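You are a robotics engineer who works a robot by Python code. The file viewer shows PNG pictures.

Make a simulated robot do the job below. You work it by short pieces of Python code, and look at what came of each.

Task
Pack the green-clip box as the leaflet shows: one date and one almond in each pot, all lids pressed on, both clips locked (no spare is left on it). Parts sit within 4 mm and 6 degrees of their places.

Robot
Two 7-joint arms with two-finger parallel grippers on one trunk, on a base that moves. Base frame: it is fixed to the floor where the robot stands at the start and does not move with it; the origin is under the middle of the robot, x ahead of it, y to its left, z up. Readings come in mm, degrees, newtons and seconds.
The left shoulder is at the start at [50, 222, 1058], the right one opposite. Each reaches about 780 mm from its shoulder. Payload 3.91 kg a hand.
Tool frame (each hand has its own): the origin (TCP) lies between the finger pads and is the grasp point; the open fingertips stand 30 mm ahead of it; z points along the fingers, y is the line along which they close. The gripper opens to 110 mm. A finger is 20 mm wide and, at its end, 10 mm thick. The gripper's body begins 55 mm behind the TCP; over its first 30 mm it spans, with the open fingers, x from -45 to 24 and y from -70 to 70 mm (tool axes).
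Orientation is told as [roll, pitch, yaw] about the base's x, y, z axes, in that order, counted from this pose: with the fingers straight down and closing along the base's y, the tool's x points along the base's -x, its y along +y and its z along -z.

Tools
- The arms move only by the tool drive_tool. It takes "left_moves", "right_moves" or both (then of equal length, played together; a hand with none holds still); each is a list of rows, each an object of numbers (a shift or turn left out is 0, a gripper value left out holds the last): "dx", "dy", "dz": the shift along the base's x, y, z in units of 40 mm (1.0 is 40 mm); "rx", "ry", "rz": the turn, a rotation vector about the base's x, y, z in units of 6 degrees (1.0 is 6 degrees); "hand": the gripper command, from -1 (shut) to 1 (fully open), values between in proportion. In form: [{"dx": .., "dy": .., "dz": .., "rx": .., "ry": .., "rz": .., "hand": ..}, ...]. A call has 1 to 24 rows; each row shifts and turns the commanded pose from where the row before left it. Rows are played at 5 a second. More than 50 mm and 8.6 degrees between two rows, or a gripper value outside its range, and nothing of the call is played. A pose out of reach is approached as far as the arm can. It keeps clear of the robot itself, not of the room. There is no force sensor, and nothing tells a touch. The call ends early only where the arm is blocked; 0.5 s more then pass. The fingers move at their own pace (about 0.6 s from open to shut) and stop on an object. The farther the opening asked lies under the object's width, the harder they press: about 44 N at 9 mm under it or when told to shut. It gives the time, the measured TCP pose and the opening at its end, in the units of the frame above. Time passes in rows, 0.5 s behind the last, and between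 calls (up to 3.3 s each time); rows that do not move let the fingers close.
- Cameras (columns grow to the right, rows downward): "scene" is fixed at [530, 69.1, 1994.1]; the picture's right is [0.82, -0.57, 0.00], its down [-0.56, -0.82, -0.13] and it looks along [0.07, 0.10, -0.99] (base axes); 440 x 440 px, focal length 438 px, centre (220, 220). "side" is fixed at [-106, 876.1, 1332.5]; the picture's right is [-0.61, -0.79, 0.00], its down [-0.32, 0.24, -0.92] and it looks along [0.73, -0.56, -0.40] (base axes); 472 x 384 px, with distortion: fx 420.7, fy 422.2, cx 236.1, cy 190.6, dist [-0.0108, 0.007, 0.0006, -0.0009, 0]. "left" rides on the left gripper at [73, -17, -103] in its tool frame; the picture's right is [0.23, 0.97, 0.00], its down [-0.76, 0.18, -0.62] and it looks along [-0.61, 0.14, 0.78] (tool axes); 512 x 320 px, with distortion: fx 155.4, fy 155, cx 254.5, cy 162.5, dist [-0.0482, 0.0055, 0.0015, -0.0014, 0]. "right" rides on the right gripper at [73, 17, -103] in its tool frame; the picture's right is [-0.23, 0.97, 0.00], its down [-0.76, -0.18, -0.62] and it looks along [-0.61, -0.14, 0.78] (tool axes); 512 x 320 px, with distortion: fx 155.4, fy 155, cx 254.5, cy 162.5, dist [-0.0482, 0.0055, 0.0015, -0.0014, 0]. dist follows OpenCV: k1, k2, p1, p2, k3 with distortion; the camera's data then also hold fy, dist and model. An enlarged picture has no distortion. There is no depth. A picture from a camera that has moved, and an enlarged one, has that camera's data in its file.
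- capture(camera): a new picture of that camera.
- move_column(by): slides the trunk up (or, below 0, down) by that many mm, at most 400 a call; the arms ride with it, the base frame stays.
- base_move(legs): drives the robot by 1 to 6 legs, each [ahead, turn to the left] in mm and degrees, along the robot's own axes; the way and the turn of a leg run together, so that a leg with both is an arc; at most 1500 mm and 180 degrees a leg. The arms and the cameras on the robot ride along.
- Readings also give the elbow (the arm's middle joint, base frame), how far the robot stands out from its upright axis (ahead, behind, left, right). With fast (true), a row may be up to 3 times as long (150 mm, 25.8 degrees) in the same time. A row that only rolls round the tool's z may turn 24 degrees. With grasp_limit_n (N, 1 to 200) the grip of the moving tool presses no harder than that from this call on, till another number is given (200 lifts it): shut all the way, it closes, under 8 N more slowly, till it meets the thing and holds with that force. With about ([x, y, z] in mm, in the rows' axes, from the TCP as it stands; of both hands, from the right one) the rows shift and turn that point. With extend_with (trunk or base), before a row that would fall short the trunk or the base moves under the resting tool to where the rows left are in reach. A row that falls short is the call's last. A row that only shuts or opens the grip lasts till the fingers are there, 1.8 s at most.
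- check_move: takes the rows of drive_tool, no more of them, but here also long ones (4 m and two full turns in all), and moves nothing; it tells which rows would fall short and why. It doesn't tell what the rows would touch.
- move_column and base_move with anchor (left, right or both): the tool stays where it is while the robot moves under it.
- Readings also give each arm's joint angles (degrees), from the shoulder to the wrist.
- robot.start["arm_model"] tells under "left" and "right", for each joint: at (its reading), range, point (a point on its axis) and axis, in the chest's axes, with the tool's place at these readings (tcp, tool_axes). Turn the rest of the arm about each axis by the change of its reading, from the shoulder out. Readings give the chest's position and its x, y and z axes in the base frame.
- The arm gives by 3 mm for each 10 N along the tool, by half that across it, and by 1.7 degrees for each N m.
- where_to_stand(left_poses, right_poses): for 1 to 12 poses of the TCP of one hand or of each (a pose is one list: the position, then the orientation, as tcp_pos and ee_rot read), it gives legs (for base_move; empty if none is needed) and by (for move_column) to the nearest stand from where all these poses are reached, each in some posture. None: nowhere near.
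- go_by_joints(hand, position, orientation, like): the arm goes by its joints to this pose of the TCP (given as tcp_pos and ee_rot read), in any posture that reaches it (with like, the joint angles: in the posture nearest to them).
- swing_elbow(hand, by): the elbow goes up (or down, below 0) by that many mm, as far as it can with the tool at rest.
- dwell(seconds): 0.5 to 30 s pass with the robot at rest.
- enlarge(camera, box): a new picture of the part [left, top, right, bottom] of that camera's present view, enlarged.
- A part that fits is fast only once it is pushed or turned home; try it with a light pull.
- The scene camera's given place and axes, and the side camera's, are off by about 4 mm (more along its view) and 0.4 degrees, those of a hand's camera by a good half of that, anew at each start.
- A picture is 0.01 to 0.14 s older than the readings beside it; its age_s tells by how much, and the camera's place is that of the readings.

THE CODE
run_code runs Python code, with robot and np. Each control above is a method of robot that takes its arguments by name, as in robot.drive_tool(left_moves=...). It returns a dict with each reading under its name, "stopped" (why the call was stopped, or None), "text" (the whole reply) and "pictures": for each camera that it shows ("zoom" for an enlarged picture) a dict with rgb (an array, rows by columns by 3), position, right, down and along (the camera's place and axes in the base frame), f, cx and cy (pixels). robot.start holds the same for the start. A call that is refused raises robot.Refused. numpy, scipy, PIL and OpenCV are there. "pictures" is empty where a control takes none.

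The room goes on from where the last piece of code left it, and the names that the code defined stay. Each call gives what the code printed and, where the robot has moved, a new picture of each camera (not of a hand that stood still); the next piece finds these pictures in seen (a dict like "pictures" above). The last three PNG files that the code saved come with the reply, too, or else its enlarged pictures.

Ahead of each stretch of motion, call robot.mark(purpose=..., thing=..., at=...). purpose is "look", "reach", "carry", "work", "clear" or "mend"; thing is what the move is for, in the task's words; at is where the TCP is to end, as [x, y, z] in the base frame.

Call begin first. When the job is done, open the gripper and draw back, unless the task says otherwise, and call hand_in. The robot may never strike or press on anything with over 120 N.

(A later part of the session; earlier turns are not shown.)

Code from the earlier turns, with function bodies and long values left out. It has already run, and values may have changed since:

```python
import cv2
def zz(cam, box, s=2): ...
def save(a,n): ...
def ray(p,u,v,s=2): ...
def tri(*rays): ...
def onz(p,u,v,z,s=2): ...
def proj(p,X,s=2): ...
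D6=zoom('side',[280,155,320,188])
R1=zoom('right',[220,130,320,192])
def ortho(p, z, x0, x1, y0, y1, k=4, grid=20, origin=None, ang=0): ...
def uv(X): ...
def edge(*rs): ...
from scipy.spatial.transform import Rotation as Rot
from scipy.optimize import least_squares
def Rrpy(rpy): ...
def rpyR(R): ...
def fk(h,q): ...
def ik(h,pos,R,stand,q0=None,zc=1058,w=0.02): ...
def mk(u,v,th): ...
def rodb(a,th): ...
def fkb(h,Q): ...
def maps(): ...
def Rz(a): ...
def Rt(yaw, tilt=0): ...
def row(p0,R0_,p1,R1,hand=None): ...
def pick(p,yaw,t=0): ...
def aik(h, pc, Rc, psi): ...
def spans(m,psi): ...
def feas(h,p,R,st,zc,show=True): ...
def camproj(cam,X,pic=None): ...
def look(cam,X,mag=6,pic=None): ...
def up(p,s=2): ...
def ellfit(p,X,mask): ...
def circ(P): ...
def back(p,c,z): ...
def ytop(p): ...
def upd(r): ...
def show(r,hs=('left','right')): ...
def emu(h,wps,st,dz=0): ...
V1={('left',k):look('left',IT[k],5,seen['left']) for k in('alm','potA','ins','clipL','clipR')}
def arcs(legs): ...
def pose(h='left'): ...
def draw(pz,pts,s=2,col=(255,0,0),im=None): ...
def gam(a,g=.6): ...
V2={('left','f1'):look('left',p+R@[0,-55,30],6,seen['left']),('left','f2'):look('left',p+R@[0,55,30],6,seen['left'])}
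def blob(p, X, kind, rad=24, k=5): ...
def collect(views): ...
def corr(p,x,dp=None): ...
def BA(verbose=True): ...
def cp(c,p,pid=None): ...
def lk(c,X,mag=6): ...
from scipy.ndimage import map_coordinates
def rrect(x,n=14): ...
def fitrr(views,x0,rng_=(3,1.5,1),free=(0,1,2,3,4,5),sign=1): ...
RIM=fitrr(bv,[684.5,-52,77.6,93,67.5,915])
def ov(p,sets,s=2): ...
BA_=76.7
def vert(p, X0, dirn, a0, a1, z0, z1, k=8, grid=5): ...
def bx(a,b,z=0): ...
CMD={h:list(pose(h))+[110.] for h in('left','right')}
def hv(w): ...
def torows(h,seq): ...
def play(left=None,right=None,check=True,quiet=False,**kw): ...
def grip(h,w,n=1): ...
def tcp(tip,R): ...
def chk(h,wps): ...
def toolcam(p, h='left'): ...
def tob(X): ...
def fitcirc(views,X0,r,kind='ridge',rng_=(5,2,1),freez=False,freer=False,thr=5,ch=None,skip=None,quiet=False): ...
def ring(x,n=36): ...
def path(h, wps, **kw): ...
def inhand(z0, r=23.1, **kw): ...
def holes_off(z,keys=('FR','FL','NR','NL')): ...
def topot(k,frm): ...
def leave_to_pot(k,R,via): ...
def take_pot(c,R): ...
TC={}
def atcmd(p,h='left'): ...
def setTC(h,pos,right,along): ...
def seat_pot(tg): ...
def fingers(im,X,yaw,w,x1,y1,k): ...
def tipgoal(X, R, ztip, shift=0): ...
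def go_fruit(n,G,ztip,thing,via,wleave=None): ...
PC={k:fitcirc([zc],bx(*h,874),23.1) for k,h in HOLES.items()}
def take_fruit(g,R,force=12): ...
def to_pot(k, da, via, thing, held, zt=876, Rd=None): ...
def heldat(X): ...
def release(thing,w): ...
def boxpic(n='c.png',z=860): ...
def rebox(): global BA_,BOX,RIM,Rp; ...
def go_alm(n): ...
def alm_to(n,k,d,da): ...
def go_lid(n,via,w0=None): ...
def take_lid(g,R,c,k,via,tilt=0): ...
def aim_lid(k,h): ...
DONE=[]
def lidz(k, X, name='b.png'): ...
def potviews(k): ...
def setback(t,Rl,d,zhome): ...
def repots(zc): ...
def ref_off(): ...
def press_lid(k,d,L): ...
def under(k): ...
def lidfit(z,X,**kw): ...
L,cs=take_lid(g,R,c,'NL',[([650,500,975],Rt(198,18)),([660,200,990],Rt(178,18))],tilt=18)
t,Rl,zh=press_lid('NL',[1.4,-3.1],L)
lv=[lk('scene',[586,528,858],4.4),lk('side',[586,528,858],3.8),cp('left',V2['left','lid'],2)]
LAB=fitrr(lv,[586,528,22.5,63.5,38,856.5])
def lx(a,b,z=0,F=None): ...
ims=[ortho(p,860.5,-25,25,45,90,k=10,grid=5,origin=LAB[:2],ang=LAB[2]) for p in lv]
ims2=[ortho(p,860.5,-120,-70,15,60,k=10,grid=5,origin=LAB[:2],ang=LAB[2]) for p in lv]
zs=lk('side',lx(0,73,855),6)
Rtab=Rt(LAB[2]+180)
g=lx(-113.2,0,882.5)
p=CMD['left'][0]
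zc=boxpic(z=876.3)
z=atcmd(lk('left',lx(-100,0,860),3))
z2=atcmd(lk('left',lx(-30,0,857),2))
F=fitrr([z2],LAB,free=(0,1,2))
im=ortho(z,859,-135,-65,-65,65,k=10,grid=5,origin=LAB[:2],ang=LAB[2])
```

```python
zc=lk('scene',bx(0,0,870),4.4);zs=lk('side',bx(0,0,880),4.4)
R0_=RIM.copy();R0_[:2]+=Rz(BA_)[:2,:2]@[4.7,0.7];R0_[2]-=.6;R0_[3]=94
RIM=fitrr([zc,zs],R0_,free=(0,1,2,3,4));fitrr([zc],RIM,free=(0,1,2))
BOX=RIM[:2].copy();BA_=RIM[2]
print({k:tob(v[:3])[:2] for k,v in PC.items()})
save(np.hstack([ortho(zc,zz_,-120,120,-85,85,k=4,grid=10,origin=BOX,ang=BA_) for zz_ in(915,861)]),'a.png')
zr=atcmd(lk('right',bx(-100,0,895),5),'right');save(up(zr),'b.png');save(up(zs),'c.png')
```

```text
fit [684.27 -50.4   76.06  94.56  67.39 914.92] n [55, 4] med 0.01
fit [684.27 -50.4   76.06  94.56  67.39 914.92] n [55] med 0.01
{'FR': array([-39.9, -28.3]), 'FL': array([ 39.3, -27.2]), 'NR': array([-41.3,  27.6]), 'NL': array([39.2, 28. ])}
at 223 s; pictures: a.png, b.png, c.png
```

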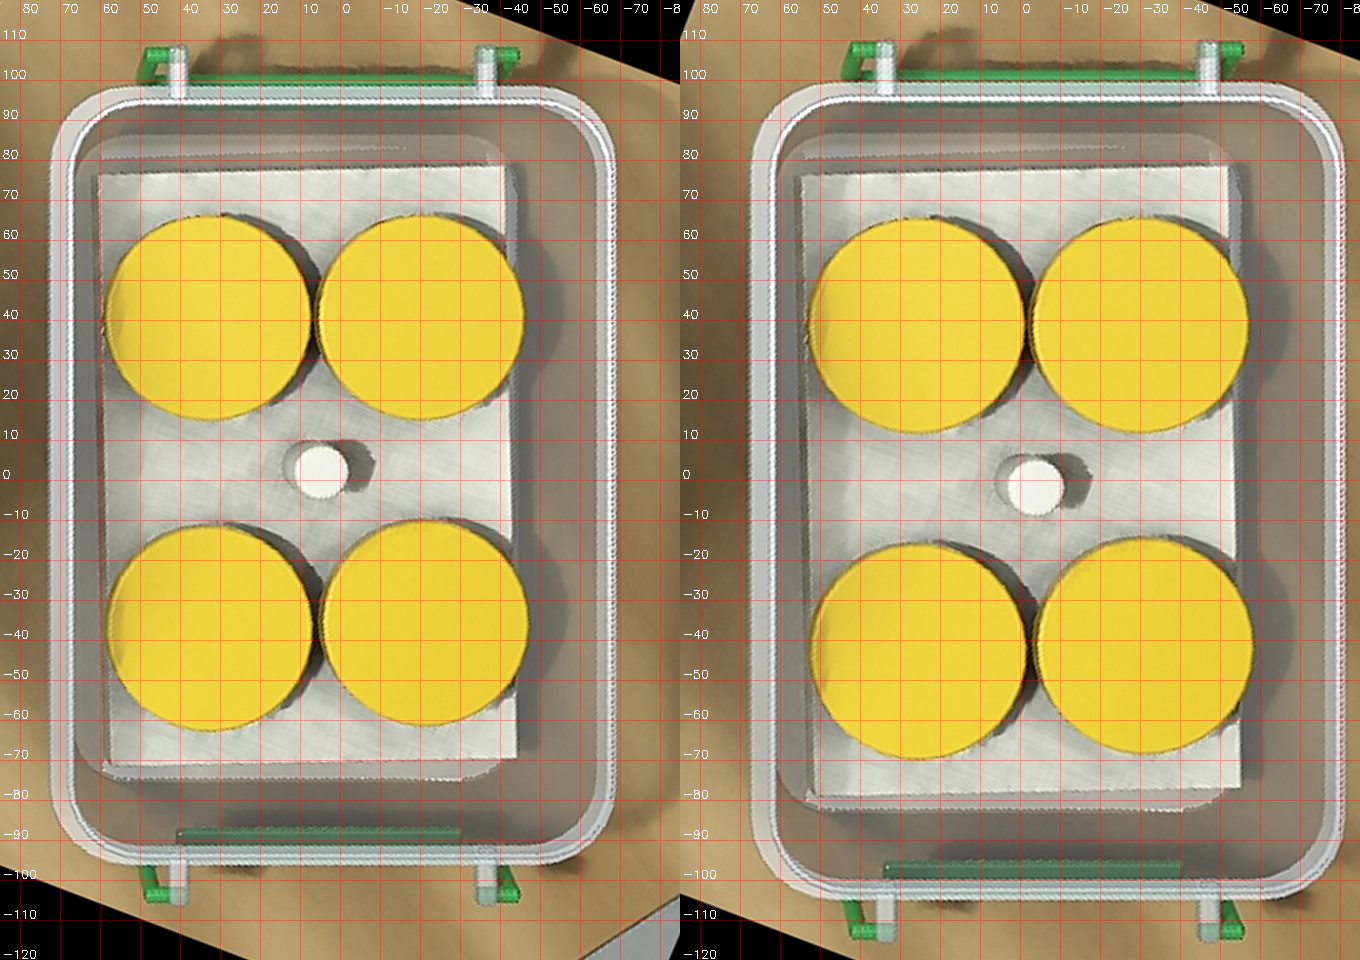

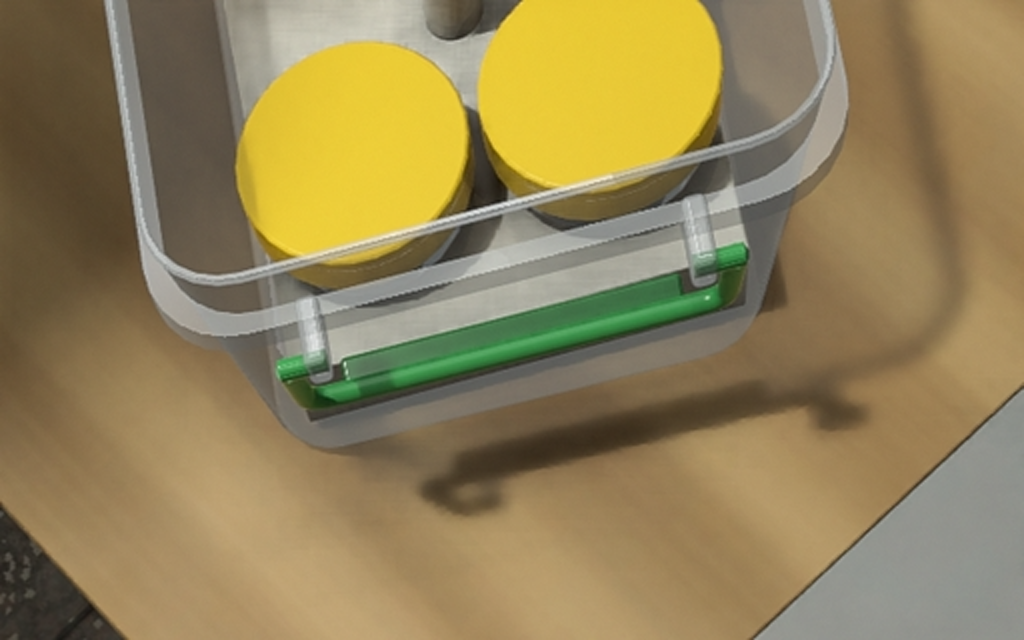

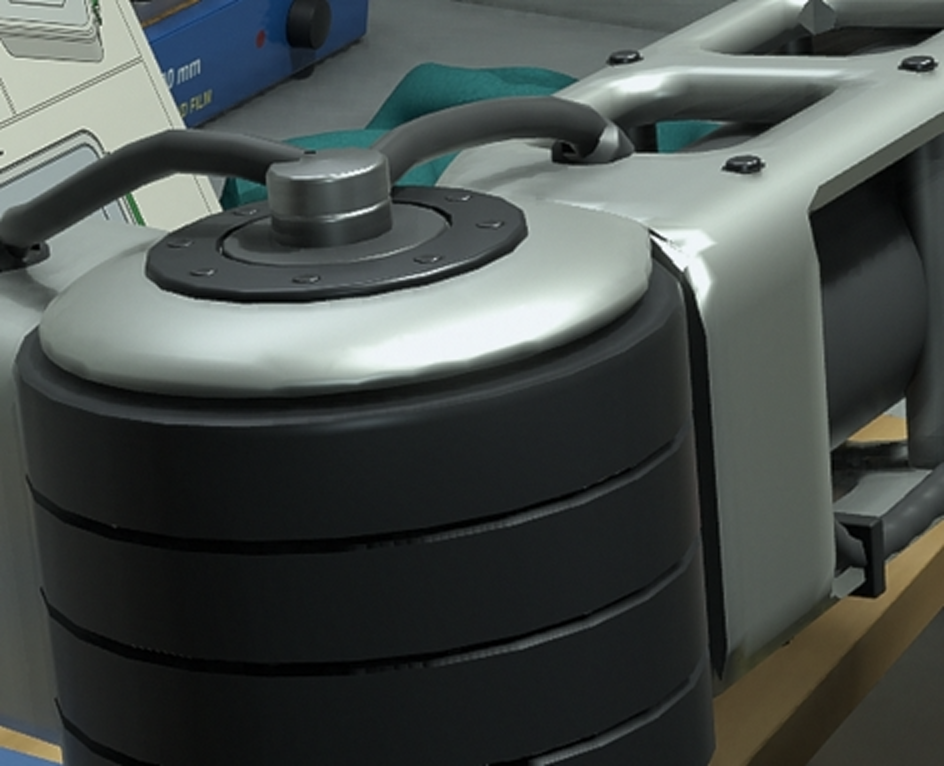

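```python
g=lx(-112.2,-1.4,882.5)
play(path('left',[(g,Rtab)],vmax=14,vend=4))
r=play(grip('left',0,1),grasp_limit_n=44);assert 70<r['left_grip_width']<78
z2=atcmd(lk('left',lx(-30,0,857),2));F=fitrr([z2],F,free=(0,1,2))
robot.mark(purpose='carry',thing='box lid',at=[658,-160,942])
play(path('left',[(g+[0,0,40],Rtab)],vmax=18))
def fitlid(views,F0,z0=None,quiet=False):
    # pose of the box lid (x,y,yaw,z,pitch,roll) from its label line
    x=np.array(F0,float)
    a,b=64,38;P=[];Nn=[]
    for t_ in np.linspace(-1,1,15):
        for s_ in(-1,1): P+=[[t_*42,s_*b,0],[s_*a,t_*18,0]];Nn+=[[0,s_,0],[s_,0,0]]
    P=np.array(P);Nn=np.array(Nn,float)
    def W(x): M=Rot.from_euler('ZYX',x[[2,4,5]],degrees=True).as_matrix();return P@M.T+x[[0,1,3]],Nn@M.T
    for rg_ in(5,2.5,1.2):
        Pw,Nw=W(x);obs=[]
        for vi,p in enumerate(views):
            g_=cv2.GaussianBlur(p['rgb'].astype('f4').mean(2),(0,0),.6);H,Wd=g_.shape
            for i in range(len(P)):
                q=proj(p,Pw[i],1);t_=proj(p,Pw[i]+np.cross(Nw[i],[0,0,1]),1)-q;t_/=np.linalg.norm(t_);nn=np.array([-t_[1],t_[0]]);sc=p['f']/((Pw[i]-p['position'])@p['along'])
                if not(8<q[0]<Wd-8 and 8<q[1]<H-8):continue
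                d=np.arange(-rg_-1.2,rg_+1.21,.1)*sc
                pr=np.mean([map_coordinates(g_,((q+t_*o)+d[:,None]*nn-.5).T[::-1],order=1) for o in(-3,-1.5,0,1.5,3)],0)
                rid=pr[12:-12]-np.maximum(pr[:-24],pr[24:]);j=np.argmax(rid)
                if rid[j]>4 and 0<j<len(rid)-1: obs.append((vi,i,q+d[12+j]*nn,nn,sc))
        x0=x.copy()
        def f(y):
            Pw,_=W(y);return np.r_[[(proj(views[vi],Pw[i],1)-q)@nn/sc for vi,i,q,nn,sc in obs],(y-x0)*.02]
        s=least_squares(f,x,loss='cauchy',f_scale=.3);x=s.x
    if not quiet:print('lid',x.round(2),'n',[sum(o[0]==k for o in obs) for k in range(len(views))],'med',np.median(abs(s.fun)).round(2))
    return x,W(x)[0]
z2=atcmd(lk('left',lx(-30,0,897),2));zs=lk('side',lx(0,0,890),3.5)
LF,Pw=fitlid([z2],[F[0],F[1],F[2],897,0,0]);save(ov(z2,[Pw]),'a.png');save(ov(zs,[Pw]),'b.png')
```

```text
t 223.7 left n 3 [482.6 483.9 881.5] [-0.2, -0.2, -157.2] w 87.9 err [-0.3  0.3 -1. ] [0.1 0.3 0. ] q [  91  120 -106  120  -98   78   38] chest 1145.3
t 224.6 left n 1 [482.5 484.2 881.4] [-0.2, -0.2, -157.2] w 75.0 err [-0.4  0.6 -1.1] [0.1 0.3 0. ] q [  91  120 -106  120  -98   78   38] chest 1145.3
fit [585.87 526.61  22.76  63.98  37.97 857.02] n [23] med 0.01
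t 225.7 left n 3 [482.2 485.1 922.8] [-0.3, -0.3, -157.4] w 75.0 err [-0.7  1.5  0.3] [ 0.2  0.4 -0.2] q [ 91 121 -97 122 -94  85  37] chest 1145.3
lid [5.8598e+02 5.2689e+02 2.2870e+01 8.9780e+02 1.6000e-01 4.4000e-01] n [25] med 0.0
at 226 s; pictures: scene, left, side, a.png, b.png
```

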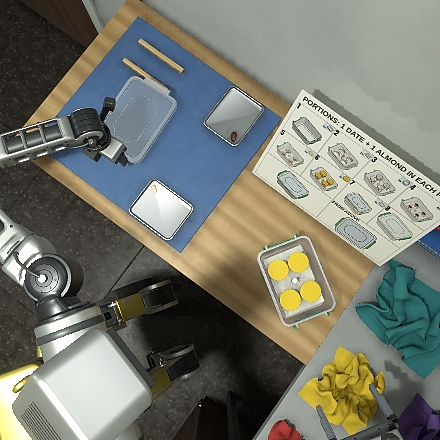

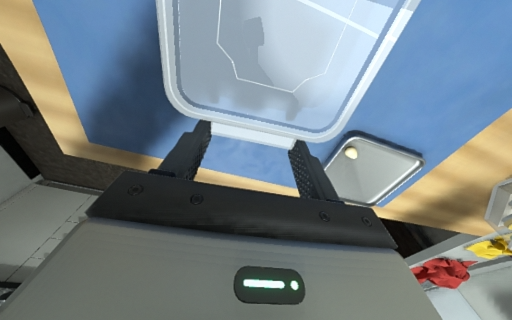

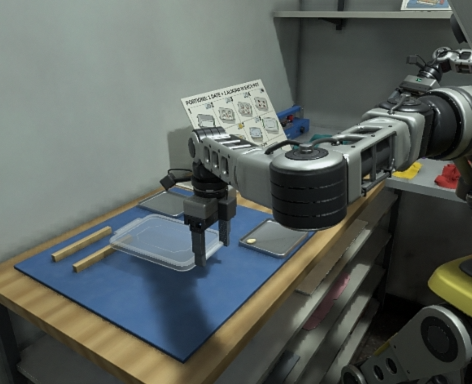

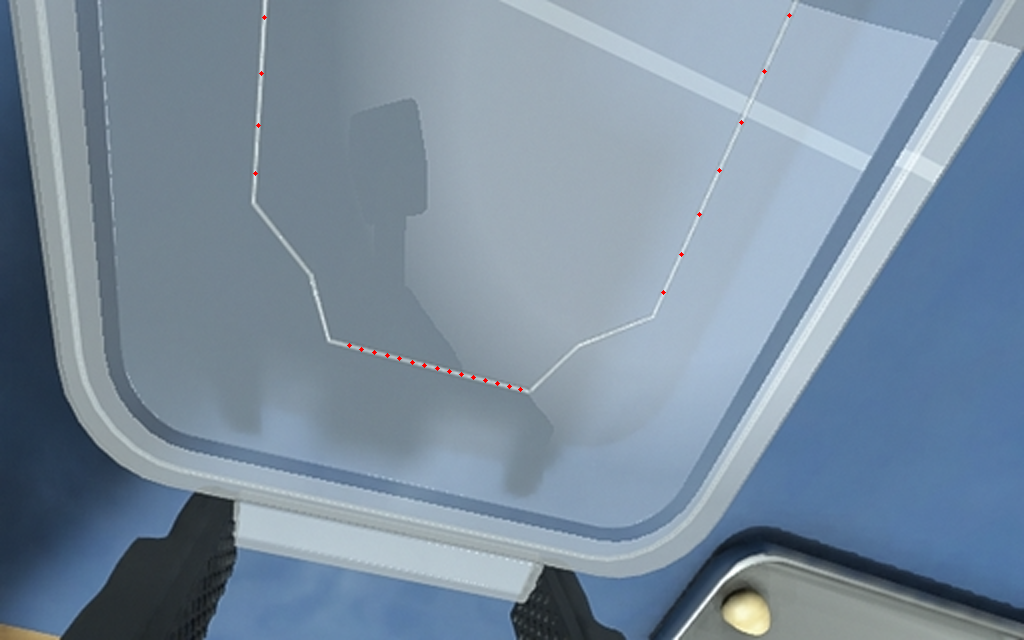

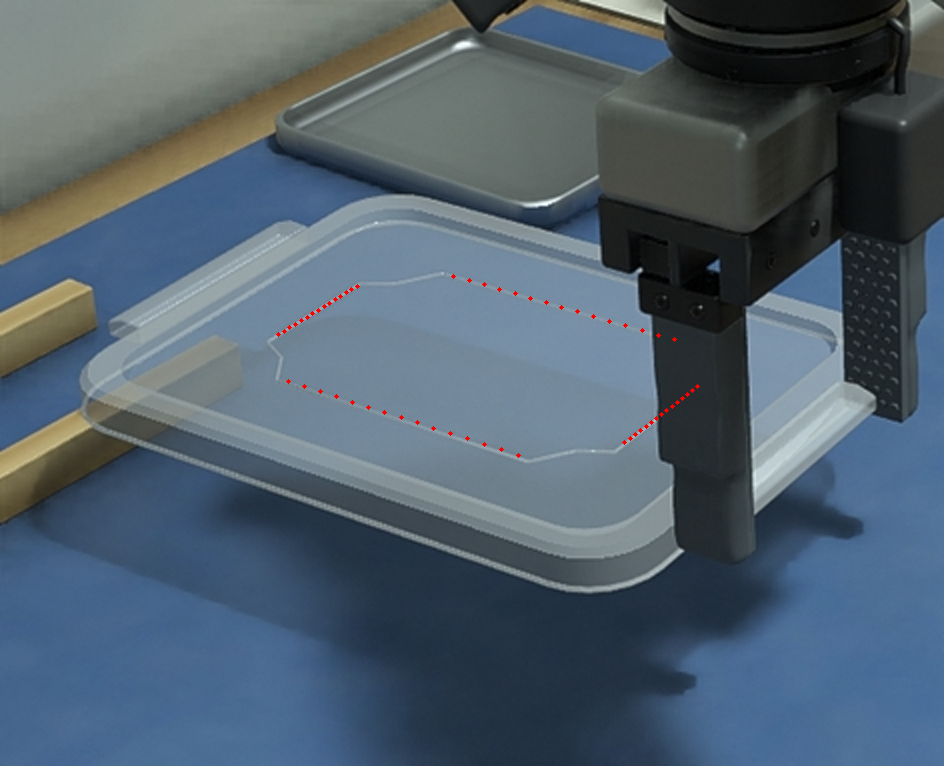

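```python
p,R,_=CMD['left'];hl=R.T@(np.r_[LF[:2],LF[3]]-p);print(hl)
Rbl=Rt(BA_+180);T_=np.r_[BOX+[1,-2],857.3+77]-Rbl@hl;print(T_)
play(path('left',[([492,462,980],Rt(207)),([590,200,988],Rt(248)),([T_[0],T_[1],988],Rbl),(T_,Rbl)],vmax=38,wmax=6,acc=12,blend=50,vend=4))
def lidviews(z_):
    return atcmd(lk('left',bx(-40,0,z_),1.8)),lk('side',bx(0,0,z_-20),3.8),lk('scene',bx(0,0,z_),4)
z2,zs,zc=lidviews(934)
LF,Pw=fitlid([z2],[*(BOX+[1,-2]),BA_,934.3,0,0]);LF2,Pw2=fitlid([zs,zc],LF)
print(np.round(LF,2).tolist(),np.round(LF2,2).tolist())
Rc=fitrr([z2],np.r_[BOX+[1,-2],RIM[2:]],free=(0,1,2));fitrr([zs,zc],RIM,free=(0,1,2))
save(ov(z2,[Pw,rrect(Rc)[0]]),'a.png');save(ov(zs,[Pw2,rrect(RIM)[0]]),'b.png');save(ortho(zc,925,-120,120,-85,85,k=4,grid=0,origin=BOX,ang=BA_),'c.png')
```

```text
[ 1.11762093e+02 -2.26004929e-02  2.47016911e+01]
[ 658.3619376  -160.87647375  959.00169114]
t 230.6 left n 23 [ 659.1 -160.1  958.8] [0.0, 0.1, -104.5] w 75.0 err [ 0.7  0.8 -0.2] [ 0.1 -0.  -0.6] q [ 90 -12 -91  41 -89  90 143] chest 1148.8
lid [ 6.8505e+02 -5.2310e+01  7.6060e+01  9.3391e+02  3.1000e-01 -8.9000e-01] n [24] med 0.0
lid [ 6.8528e+02 -5.1000e+01  7.5750e+01  9.3492e+02 -4.2000e-01 -3.2000e-01] n [41, 36] med 0.09
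[685.05, -52.31, 76.06, 933.91, 0.31, -0.89] [685.28, -51.0, 75.75, 934.92, -0.42, -0.32]
fit [683.97 -51.1   76.65  94.56  67.39 914.92] n [25] med 0.08
fit [684.1  -50.34  76.04  94.56  67.39 914.92] n [49, 31] med 0.1
at 231 s; pictures: scene, left, side, a.png, b.png, c.png
```

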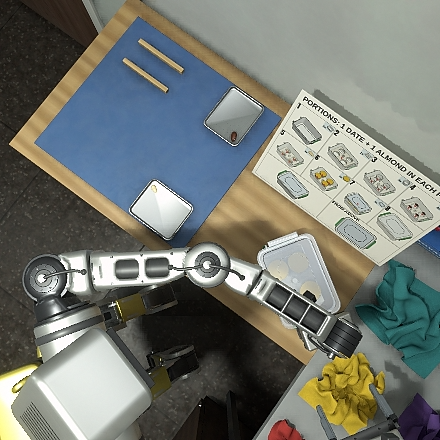

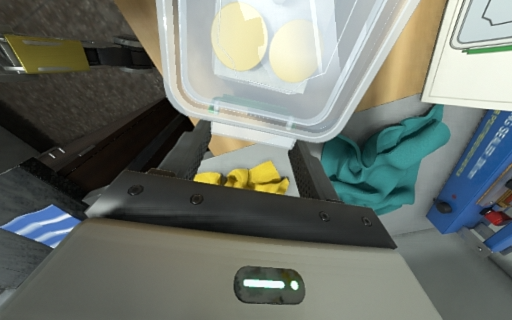

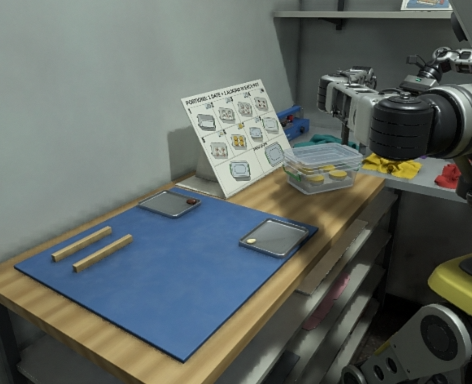

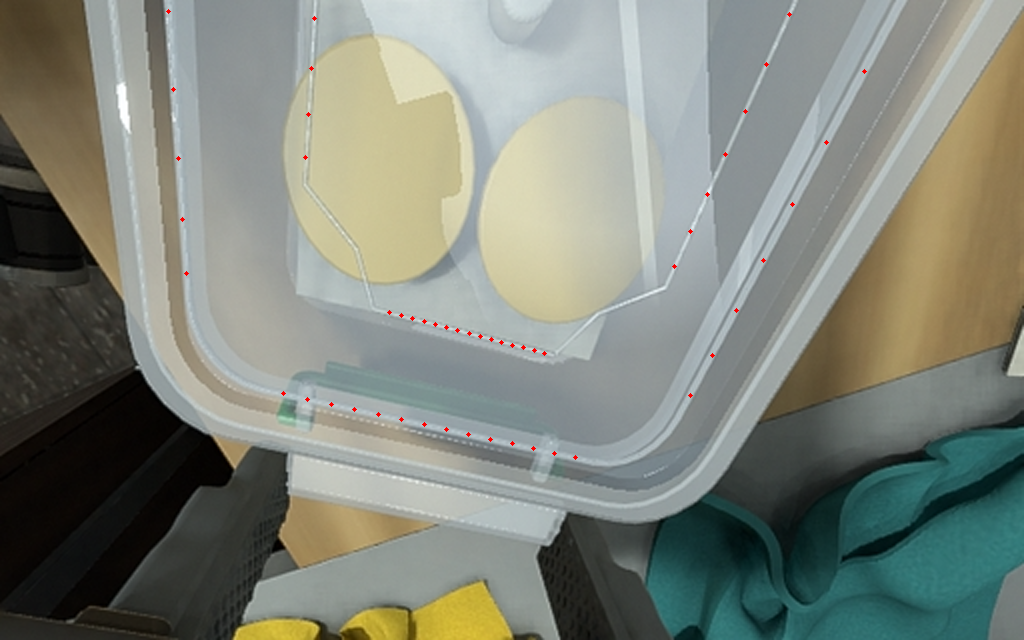

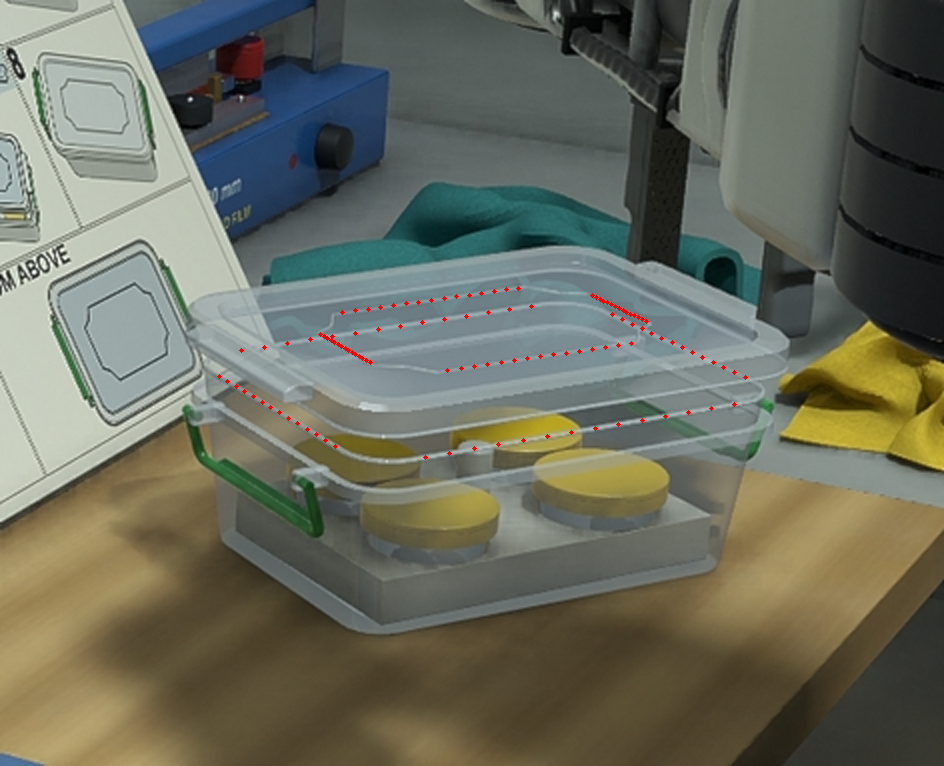

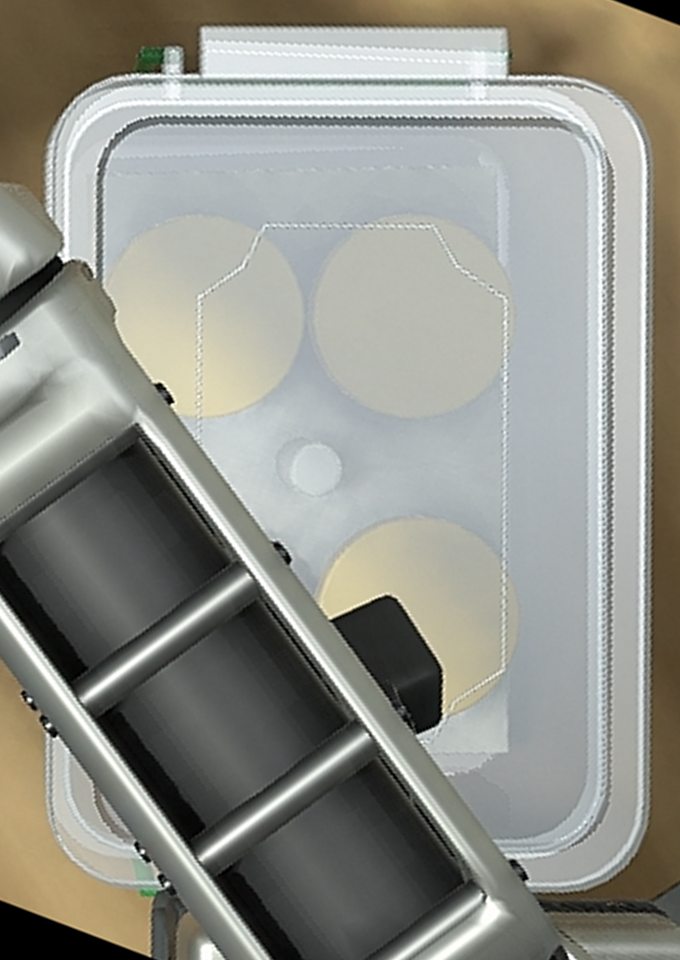

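```python
p,R,_=CMD['left'];C_=p+R@hl+[-1.15,.8,0];Rbl=Rz(.35)@R;T_=C_-Rbl@hl
robot.mark(purpose='carry',thing='box lid',at=[float(T_[0]),float(T_[1]),941])
play([(T_+[0,0,dz_],Rbl,0) for dz_ in(-2,-7,-12,-16,-18)])
z2,zs,zc=lidviews(918)
LF2,Pw2=fitlid([zs,zc],[*BOX,BA_,917.5,0,0]);LF,Pw=fitlid([z2],LF2);print(np.round(LF,2).tolist(),np.round(LF2,2).tolist())
save(ov(z2,[Pw]),'a.png');save(ov(zs,[Pw2]),'b.png');save(up(lk('side',bx(100,0,905),6)),'c.png')
```

```text
t 231.8 left n 5 [ 659.  -158.6  940.8] [0.1, -0.1, -104.0] w 75.0 err [ 1.1  1.6 -0.2] [-0.1 -0.1 -0.4] q [ 89 -12 -92  42 -90  88 144] chest 1148.8
lid [ 6.8381e+02 -5.0170e+01  7.6180e+01  9.1668e+02 -6.0000e-02  2.6000e-01] n [33, 36] med 0.02
lid [ 6.8228e+02 -5.0100e+01  7.6420e+01  9.2120e+02  2.7000e-01  4.7000e-01] n [22] med 0.0
[682.28, -50.1, 76.42, 921.2, 0.27, 0.47] [683.81, -50.17, 76.18, 916.68, -0.06, 0.26]
at 232 s; pictures: scene, left, side, a.png, b.png, c.png
```

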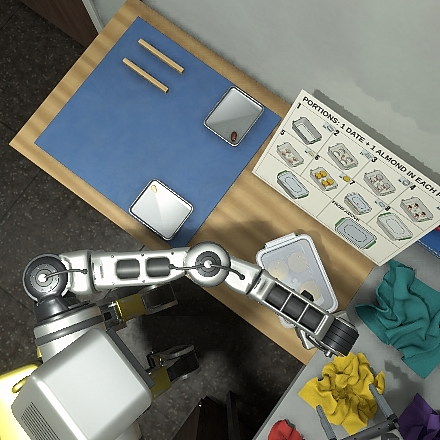

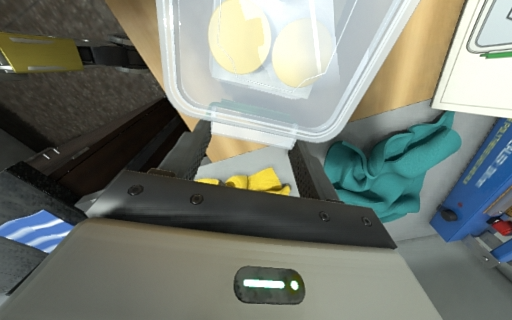

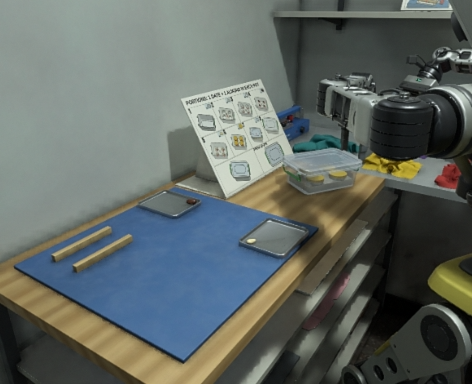

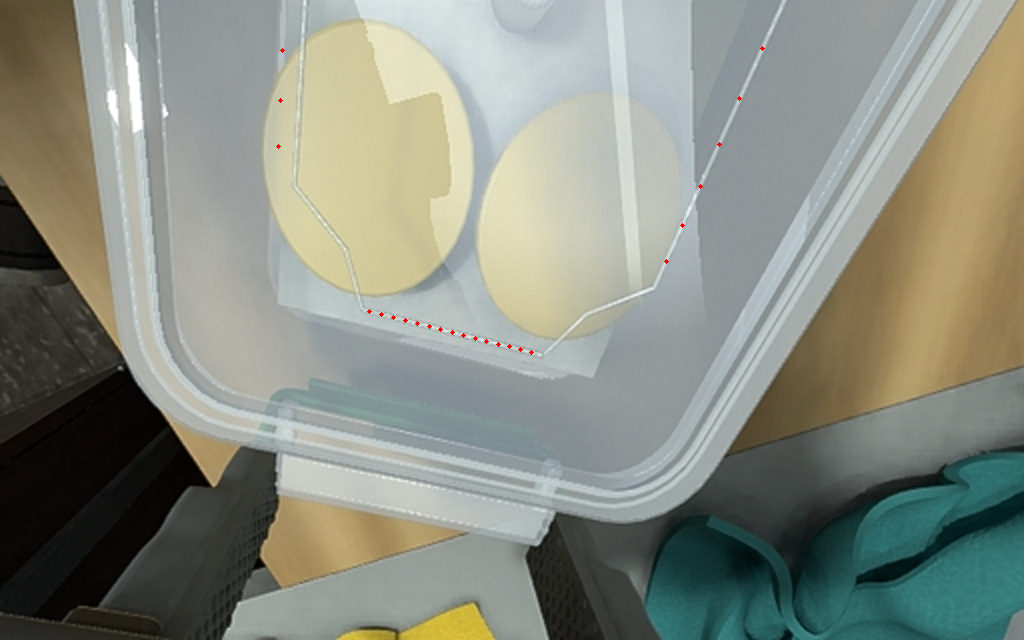

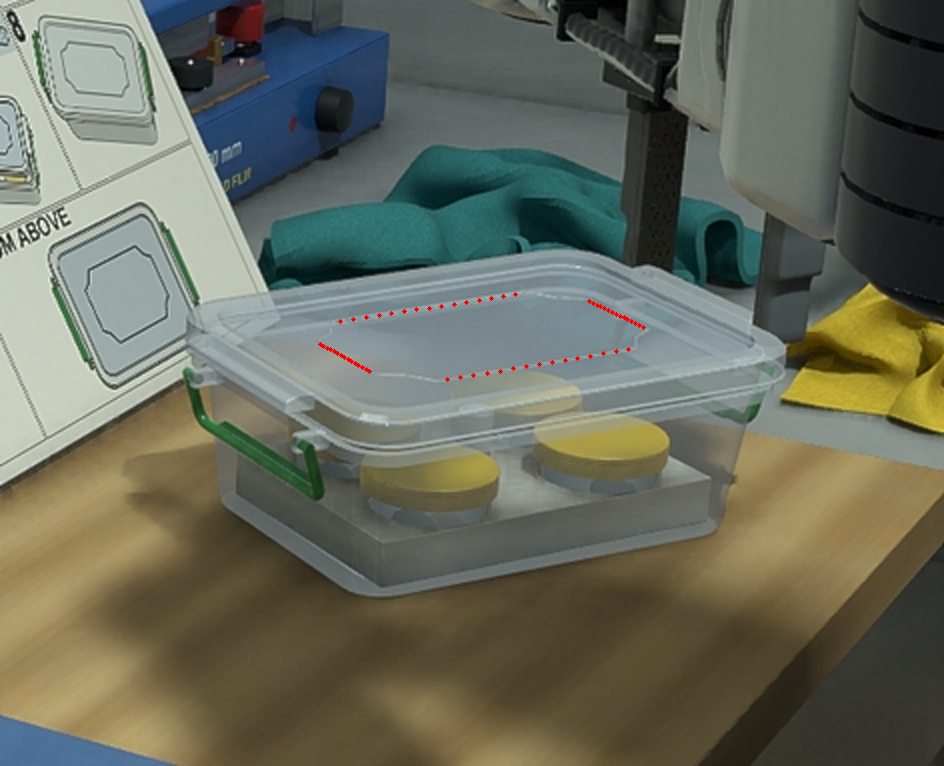

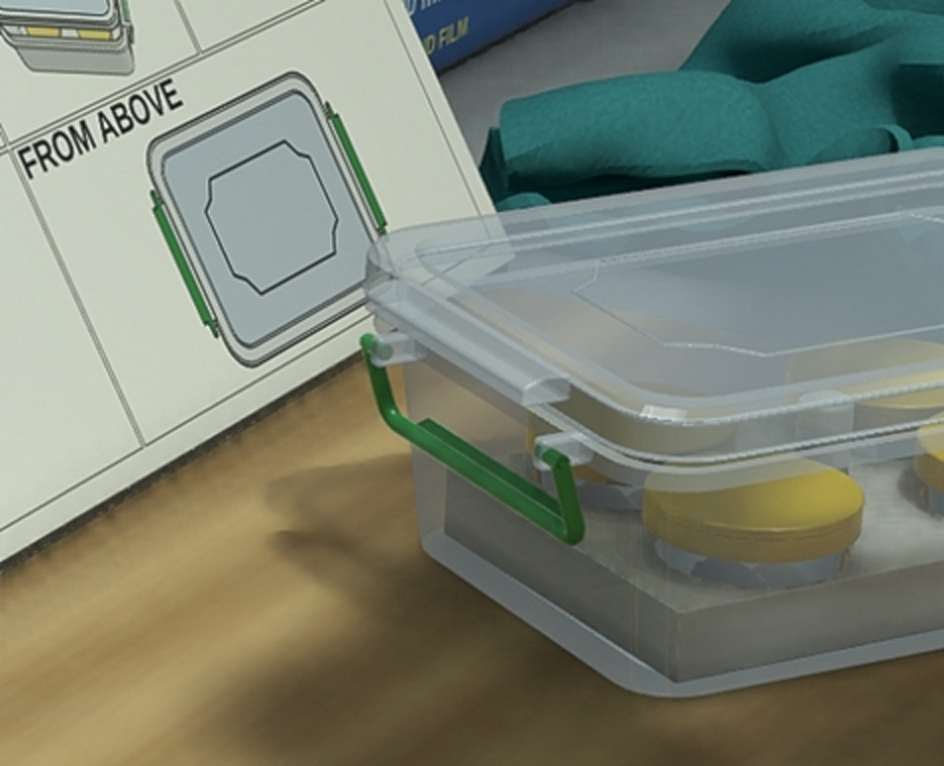

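```python
p,R,_=CMD['left']
robot.mark(purpose='clear',thing='box lid',at=[float(p[0]),float(p[1]),975])
play(grip('left',88,1),quiet=True)
OFFL=np.array([0,-1.2,0]);Ct=bx(5,0)+OFFL
robot.mark(purpose='work',thing='box lid',at=[float(Ct[0]),float(Ct[1]),946])
play(path('left',[(p+[0,0,36],R,88),(p+[8,32,40],R,88),([Ct[0],Ct[1],980],R,14),([Ct[0],Ct[1],950],R,14)],blend=18,vmax=35,vend=4),grasp_limit_n=200)
z2,zs,zc=lidviews(918);LF2,_=fitlid([zs,zc],LF2,quiet=True);print(np.round(LF2,2).tolist())
play([(np.array([Ct[0],Ct[1],z_]),R,14) for z_ in(946,942,938,938)])
z2,zs,zc=lidviews(918);LF3,Pw=fitlid([zs,zc],LF2,quiet=True);print(np.round(LF3,2).tolist());save(ov(zs,[Pw]),'b.png')
def oldb(X): X=np.asarray(X,float);return np.r_[Rz(-76.7)[:2,:2]@(X[:2]-[683.95,-54.4]),X[2]].round(1)
vl=cp('left',V2['left','box'],2);d6=cp('side',D6);vr=cp('right',V2['right','box'],2);v1=cp('left',V1['left','clipL'],1);r1=cp('right',R1,0)
for n,rs in dict(hingeN=[ray(d6,492,445),ray(vl,268,224),ray(v1,922,410),ray(vr,845,110)],barN=[ray(d6,513,595),ray(vl,236,190),ray(v1,785,392)],plateN=[ray(vl,272,187),ray(v1,832,386)]).items():
    X,e=tri(*rs);print(n,oldb(X),e)
def bxo(a,b): return np.r_[np.array([683.95,-54.4])+Rz(76.7)[:2,:2]@[a,b],0]
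save(np.hstack([vert(p_,bxo(0,47),76.7,85,125,872,915,k=10) for p_ in(d6,vl,r1)]),'a.png')
```

```text
t 234.1 left n 7 [687.  -44.2 949.2] [0.0, 0.0, -104.0] w 13.5 err [ 1.5  2.5 -0.8] [ 0.   0.  -0.4] q [ 90  13 -91  68 -90  89 146] chest 1148.8
[683.96, -49.35, 75.8, 917.0, 3.63, -0.74]
t 235.0 left n 4 [686.  -45.  949.5] [0.4, 0.2, -103.8] w 13.4 err [ 0.5  1.7 11.5] [ 0.1 -0.4 -0.2] q [ 90  12 -91  68 -90  88 146] chest 1149.9
[684.13, -49.86, 75.83, 916.95, 3.65, -0.68]
hingeN [106.   46.3 902. ] [0.8, 0.8, 0.2, 0.3]
barN [100.3  44.9 881.9] [0.2, 0.2, 0.5]
plateN [ 96.9  37.9 883.1] [0.6, 0.6]
at 235 s; pictures: scene, left, side, b.png, a.png
```

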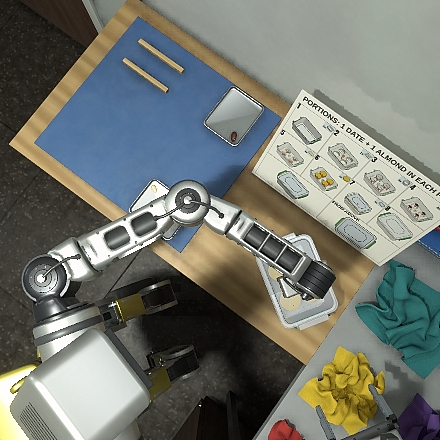

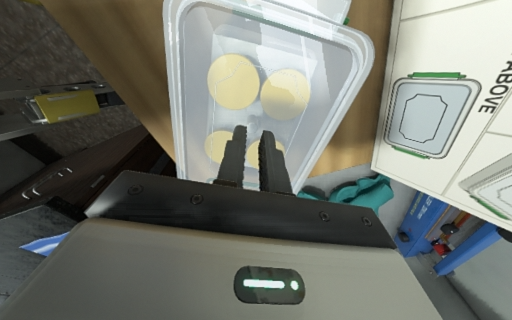

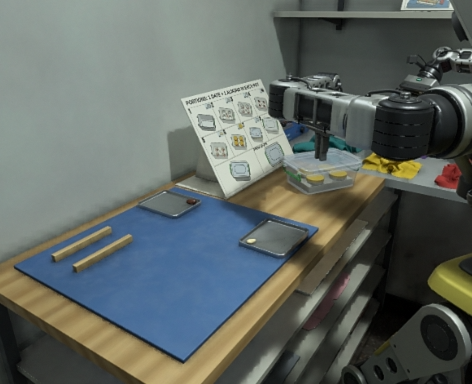

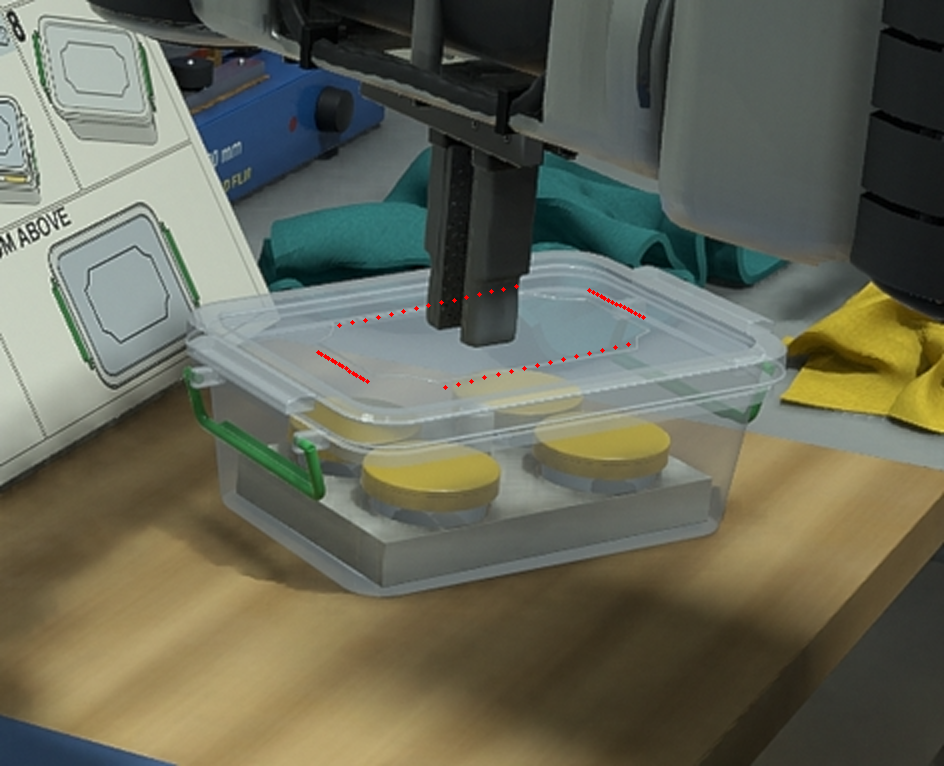

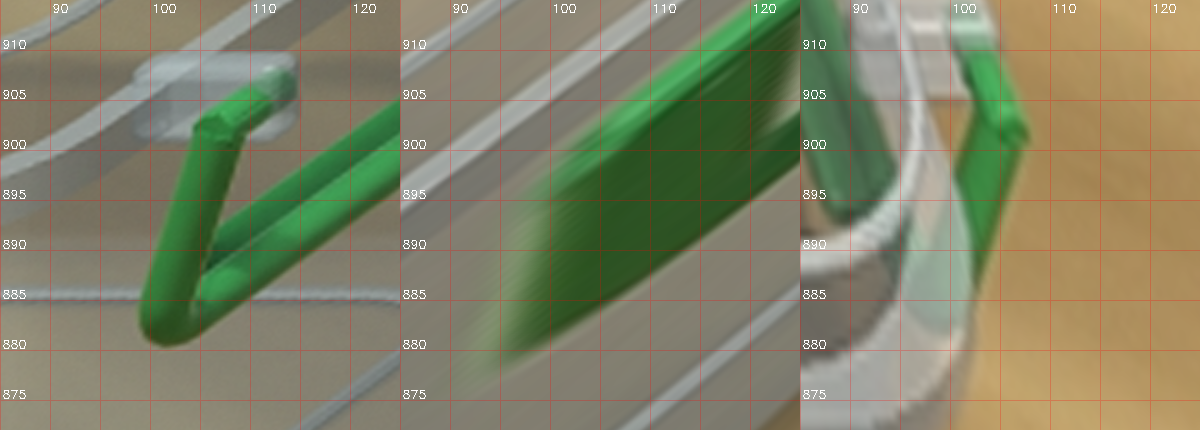

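```python
zc=lk('scene',bx(0,0,900),4.4);zs=lk('side',bx(0,0,890),4.4)
setTC('right',[68.3,15.2,-100.3],TC['right']['right'],TC['right']['along'])
HA,HZ,RHO=106.,902.2,18.5
GT=np.array([5.,0,25])
def clipG(s,phi,rho=RHO): return bx(s*(HA+rho*np.sin(np.radians(phi))),0,HZ-rho*np.cos(np.radians(phi)))
RR=Rt(BA_-180,50);OFFR=np.zeros(3)
g0=clipG(-1,-15.5)-RR@GT;hov=g0-RR[:,2]*26
robot.mark(purpose='reach',thing='right clip',at=[float(x) for x in g0])
r_=path('right',[(g0-RR[:,2]*90,RR),(hov,RR)],vmax=36,vend=4)
play([(np.array([Ct[0],Ct[1],942.5]),CMD['left'][1],14)],r_)
def bail(s,phi,R=21.3,hw=46.5):
    P=[]
    for sb in(-1,1):
        for rr in np.linspace(0,R,5): P.append(bx(s*(HA+rr*np.sin(np.radians(phi))),sb*hw,HZ-rr*np.cos(np.radians(phi))))
    for b_ in np.linspace(-hw,hw,9): P.append(bx(s*(HA+R*np.sin(np.radians(phi))),b_,HZ-R*np.cos(np.radians(phi))))
    return np.array(P)
def tipc(h,w): p,R,_=CMD[h];return [p+R@[sx,sy*(w/2+.7),30] for sx in(-10,10) for sy in(-1,1)]
zr=atcmd(lk('right',bx(-103,0,895),2.6),'right');save(draw(zr,tipc('right',110),im=ov(zr,[bail(-1,-15.5)])),'a.png')
zs=lk('side',bx(-110,0,895),6);save(draw(zs,tipc('right',110),im=ov(zs,[bail(-1,-15.5)])),'b.png')
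zc=lk('scene',bx(-110,0,895),6);save(draw(zc,tipc('right',110),im=ov(zc,[bail(-1,-15.5)])),'c.png')
```

```text
t 237.1 left n 8 [686.1 -45.5 949.6] [0.1, 0.2, -103.9] w 13.4 err [0.6 1.2 7.1] [ 0.2 -0.1 -0.3] q [ 90  12 -91  68 -90  89 146] chest 1143.3
t 237.1 right n 8 [ 652.6 -189.4  914.7] [0.0, 49.6, -103.9] w 109.9 err [2.9 0.1 1.4] [-0.4  0.1  0. ] q [  86   39 -104   75  -36   52  -81] chest 1143.3
at 237 s; pictures: scene, right, side, a.png, b.png, c.png
```

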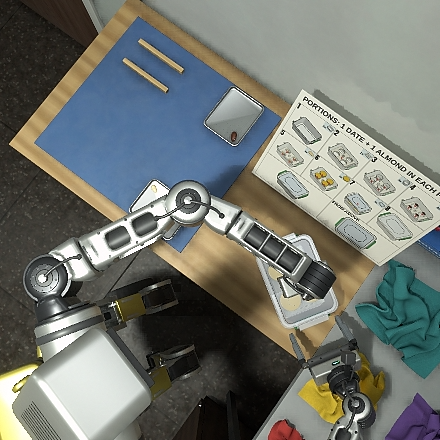

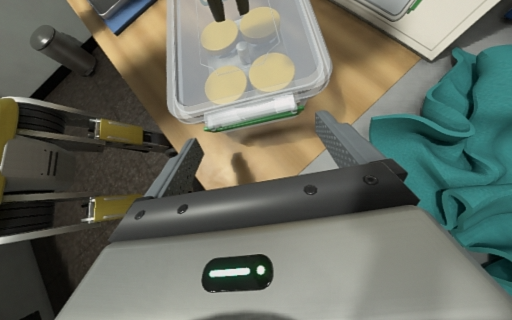

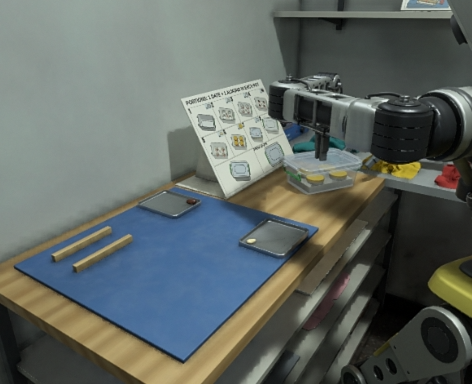

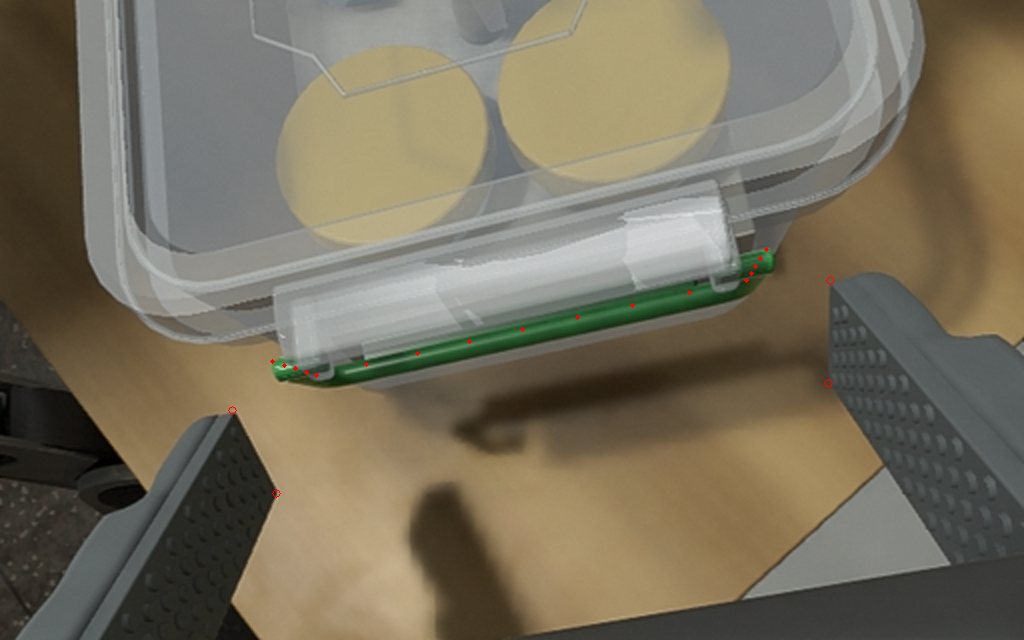

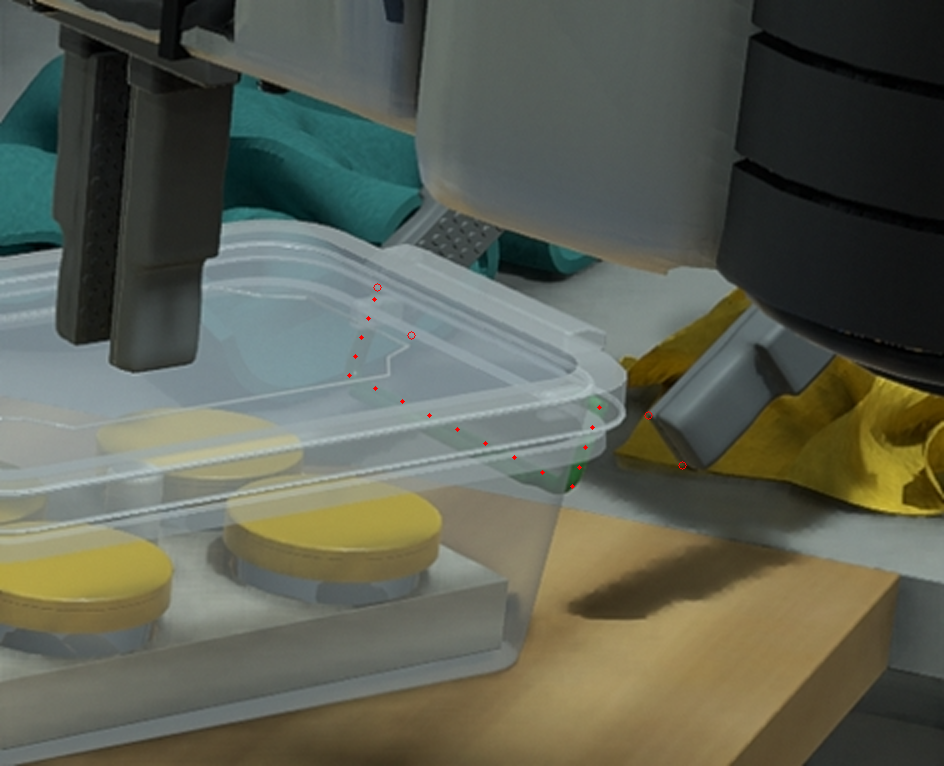

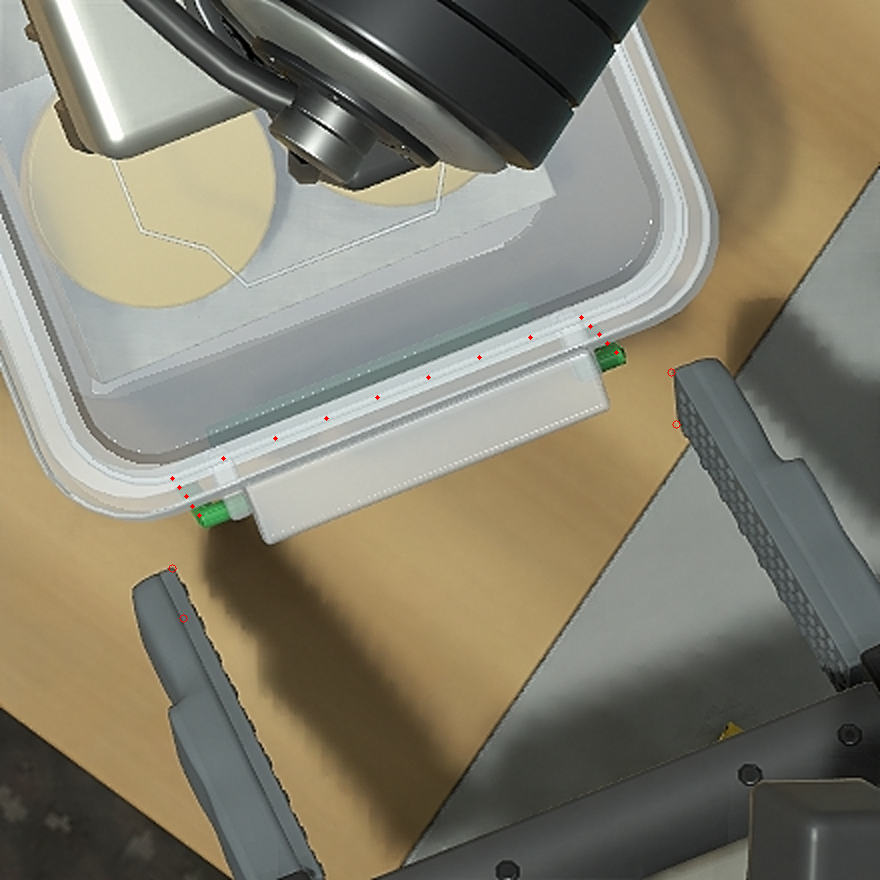

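```python
OFFR=Rz(BA_)@np.array([-.9,-.5,-.8])
def cg(s,phi,R_,off,rho=RHO,G=GT): return clipG(s,phi,rho)+off-R_@G
play(right=path('right',[(cg(-1,-15.5,RR,OFFR),RR)],vmax=13,vend=4))
r=play(right=grip('right',0,1),grasp_limit_n=10);assert 92<r['right_grip_width']<101
zr=atcmd(lk('right',bx(-103,0,895),2.6),'right');i0=ov(zr,[bail(-1,-15.5)])
robot.mark(purpose='work',thing='right clip',at=[float(x) for x in cg(-1,176,RR,OFFR)])
play(right=[(cg(-1,ph,RR,OFFR),RR,0) for ph in(-6,8,25,43,61,77,90)])
def clippics(h,s,phi):
    zr=atcmd(lk(h,bx(s*110,0,905),2.6),h);a=ov(zr,[bail(s,phi)])
    zs=lk('side',bx(s*110,0,900),6);b=ov(zs,[bail(s,phi)])
    zc=lk('scene',bx(s*110,0,905),6);c=ov(zc,[bail(s,phi)]);save(a,'a.png');save(b,'b.png');save(c,'c.png')
clippics('right',-1,90)
```

```text
t 238.1 right n 3 [ 656.7 -171.8  897.2] [0.0, 49.6, -103.9] w 109.9 err [ 1.9 -0.6  1.4] [-0.4  0.1  0. ] q [  84   36 -104   73  -37   50  -81] chest 1143.7
t 239.9 right n 1 [ 655.7 -171.7  898.4] [0.0, 50.1, -104.0] w 94.9 err [ 0.9 -0.5  2.6] [ 0.1 -0.  -0.1] q [  83   36 -104   73  -37   50  -81] chest 1143.7
t 241.7 right n 7 [ 650.1 -196.   915.9] [0.1, 49.8, -103.9] w 95.0 err [ 0.9 -2.1  2.3] [-0.2 -0.  -0. ] q [  85   40 -103   74  -37   53  -80] chest 1143.7
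at 242 s; pictures: scene, right, side, a.png, b.png, c.png
```

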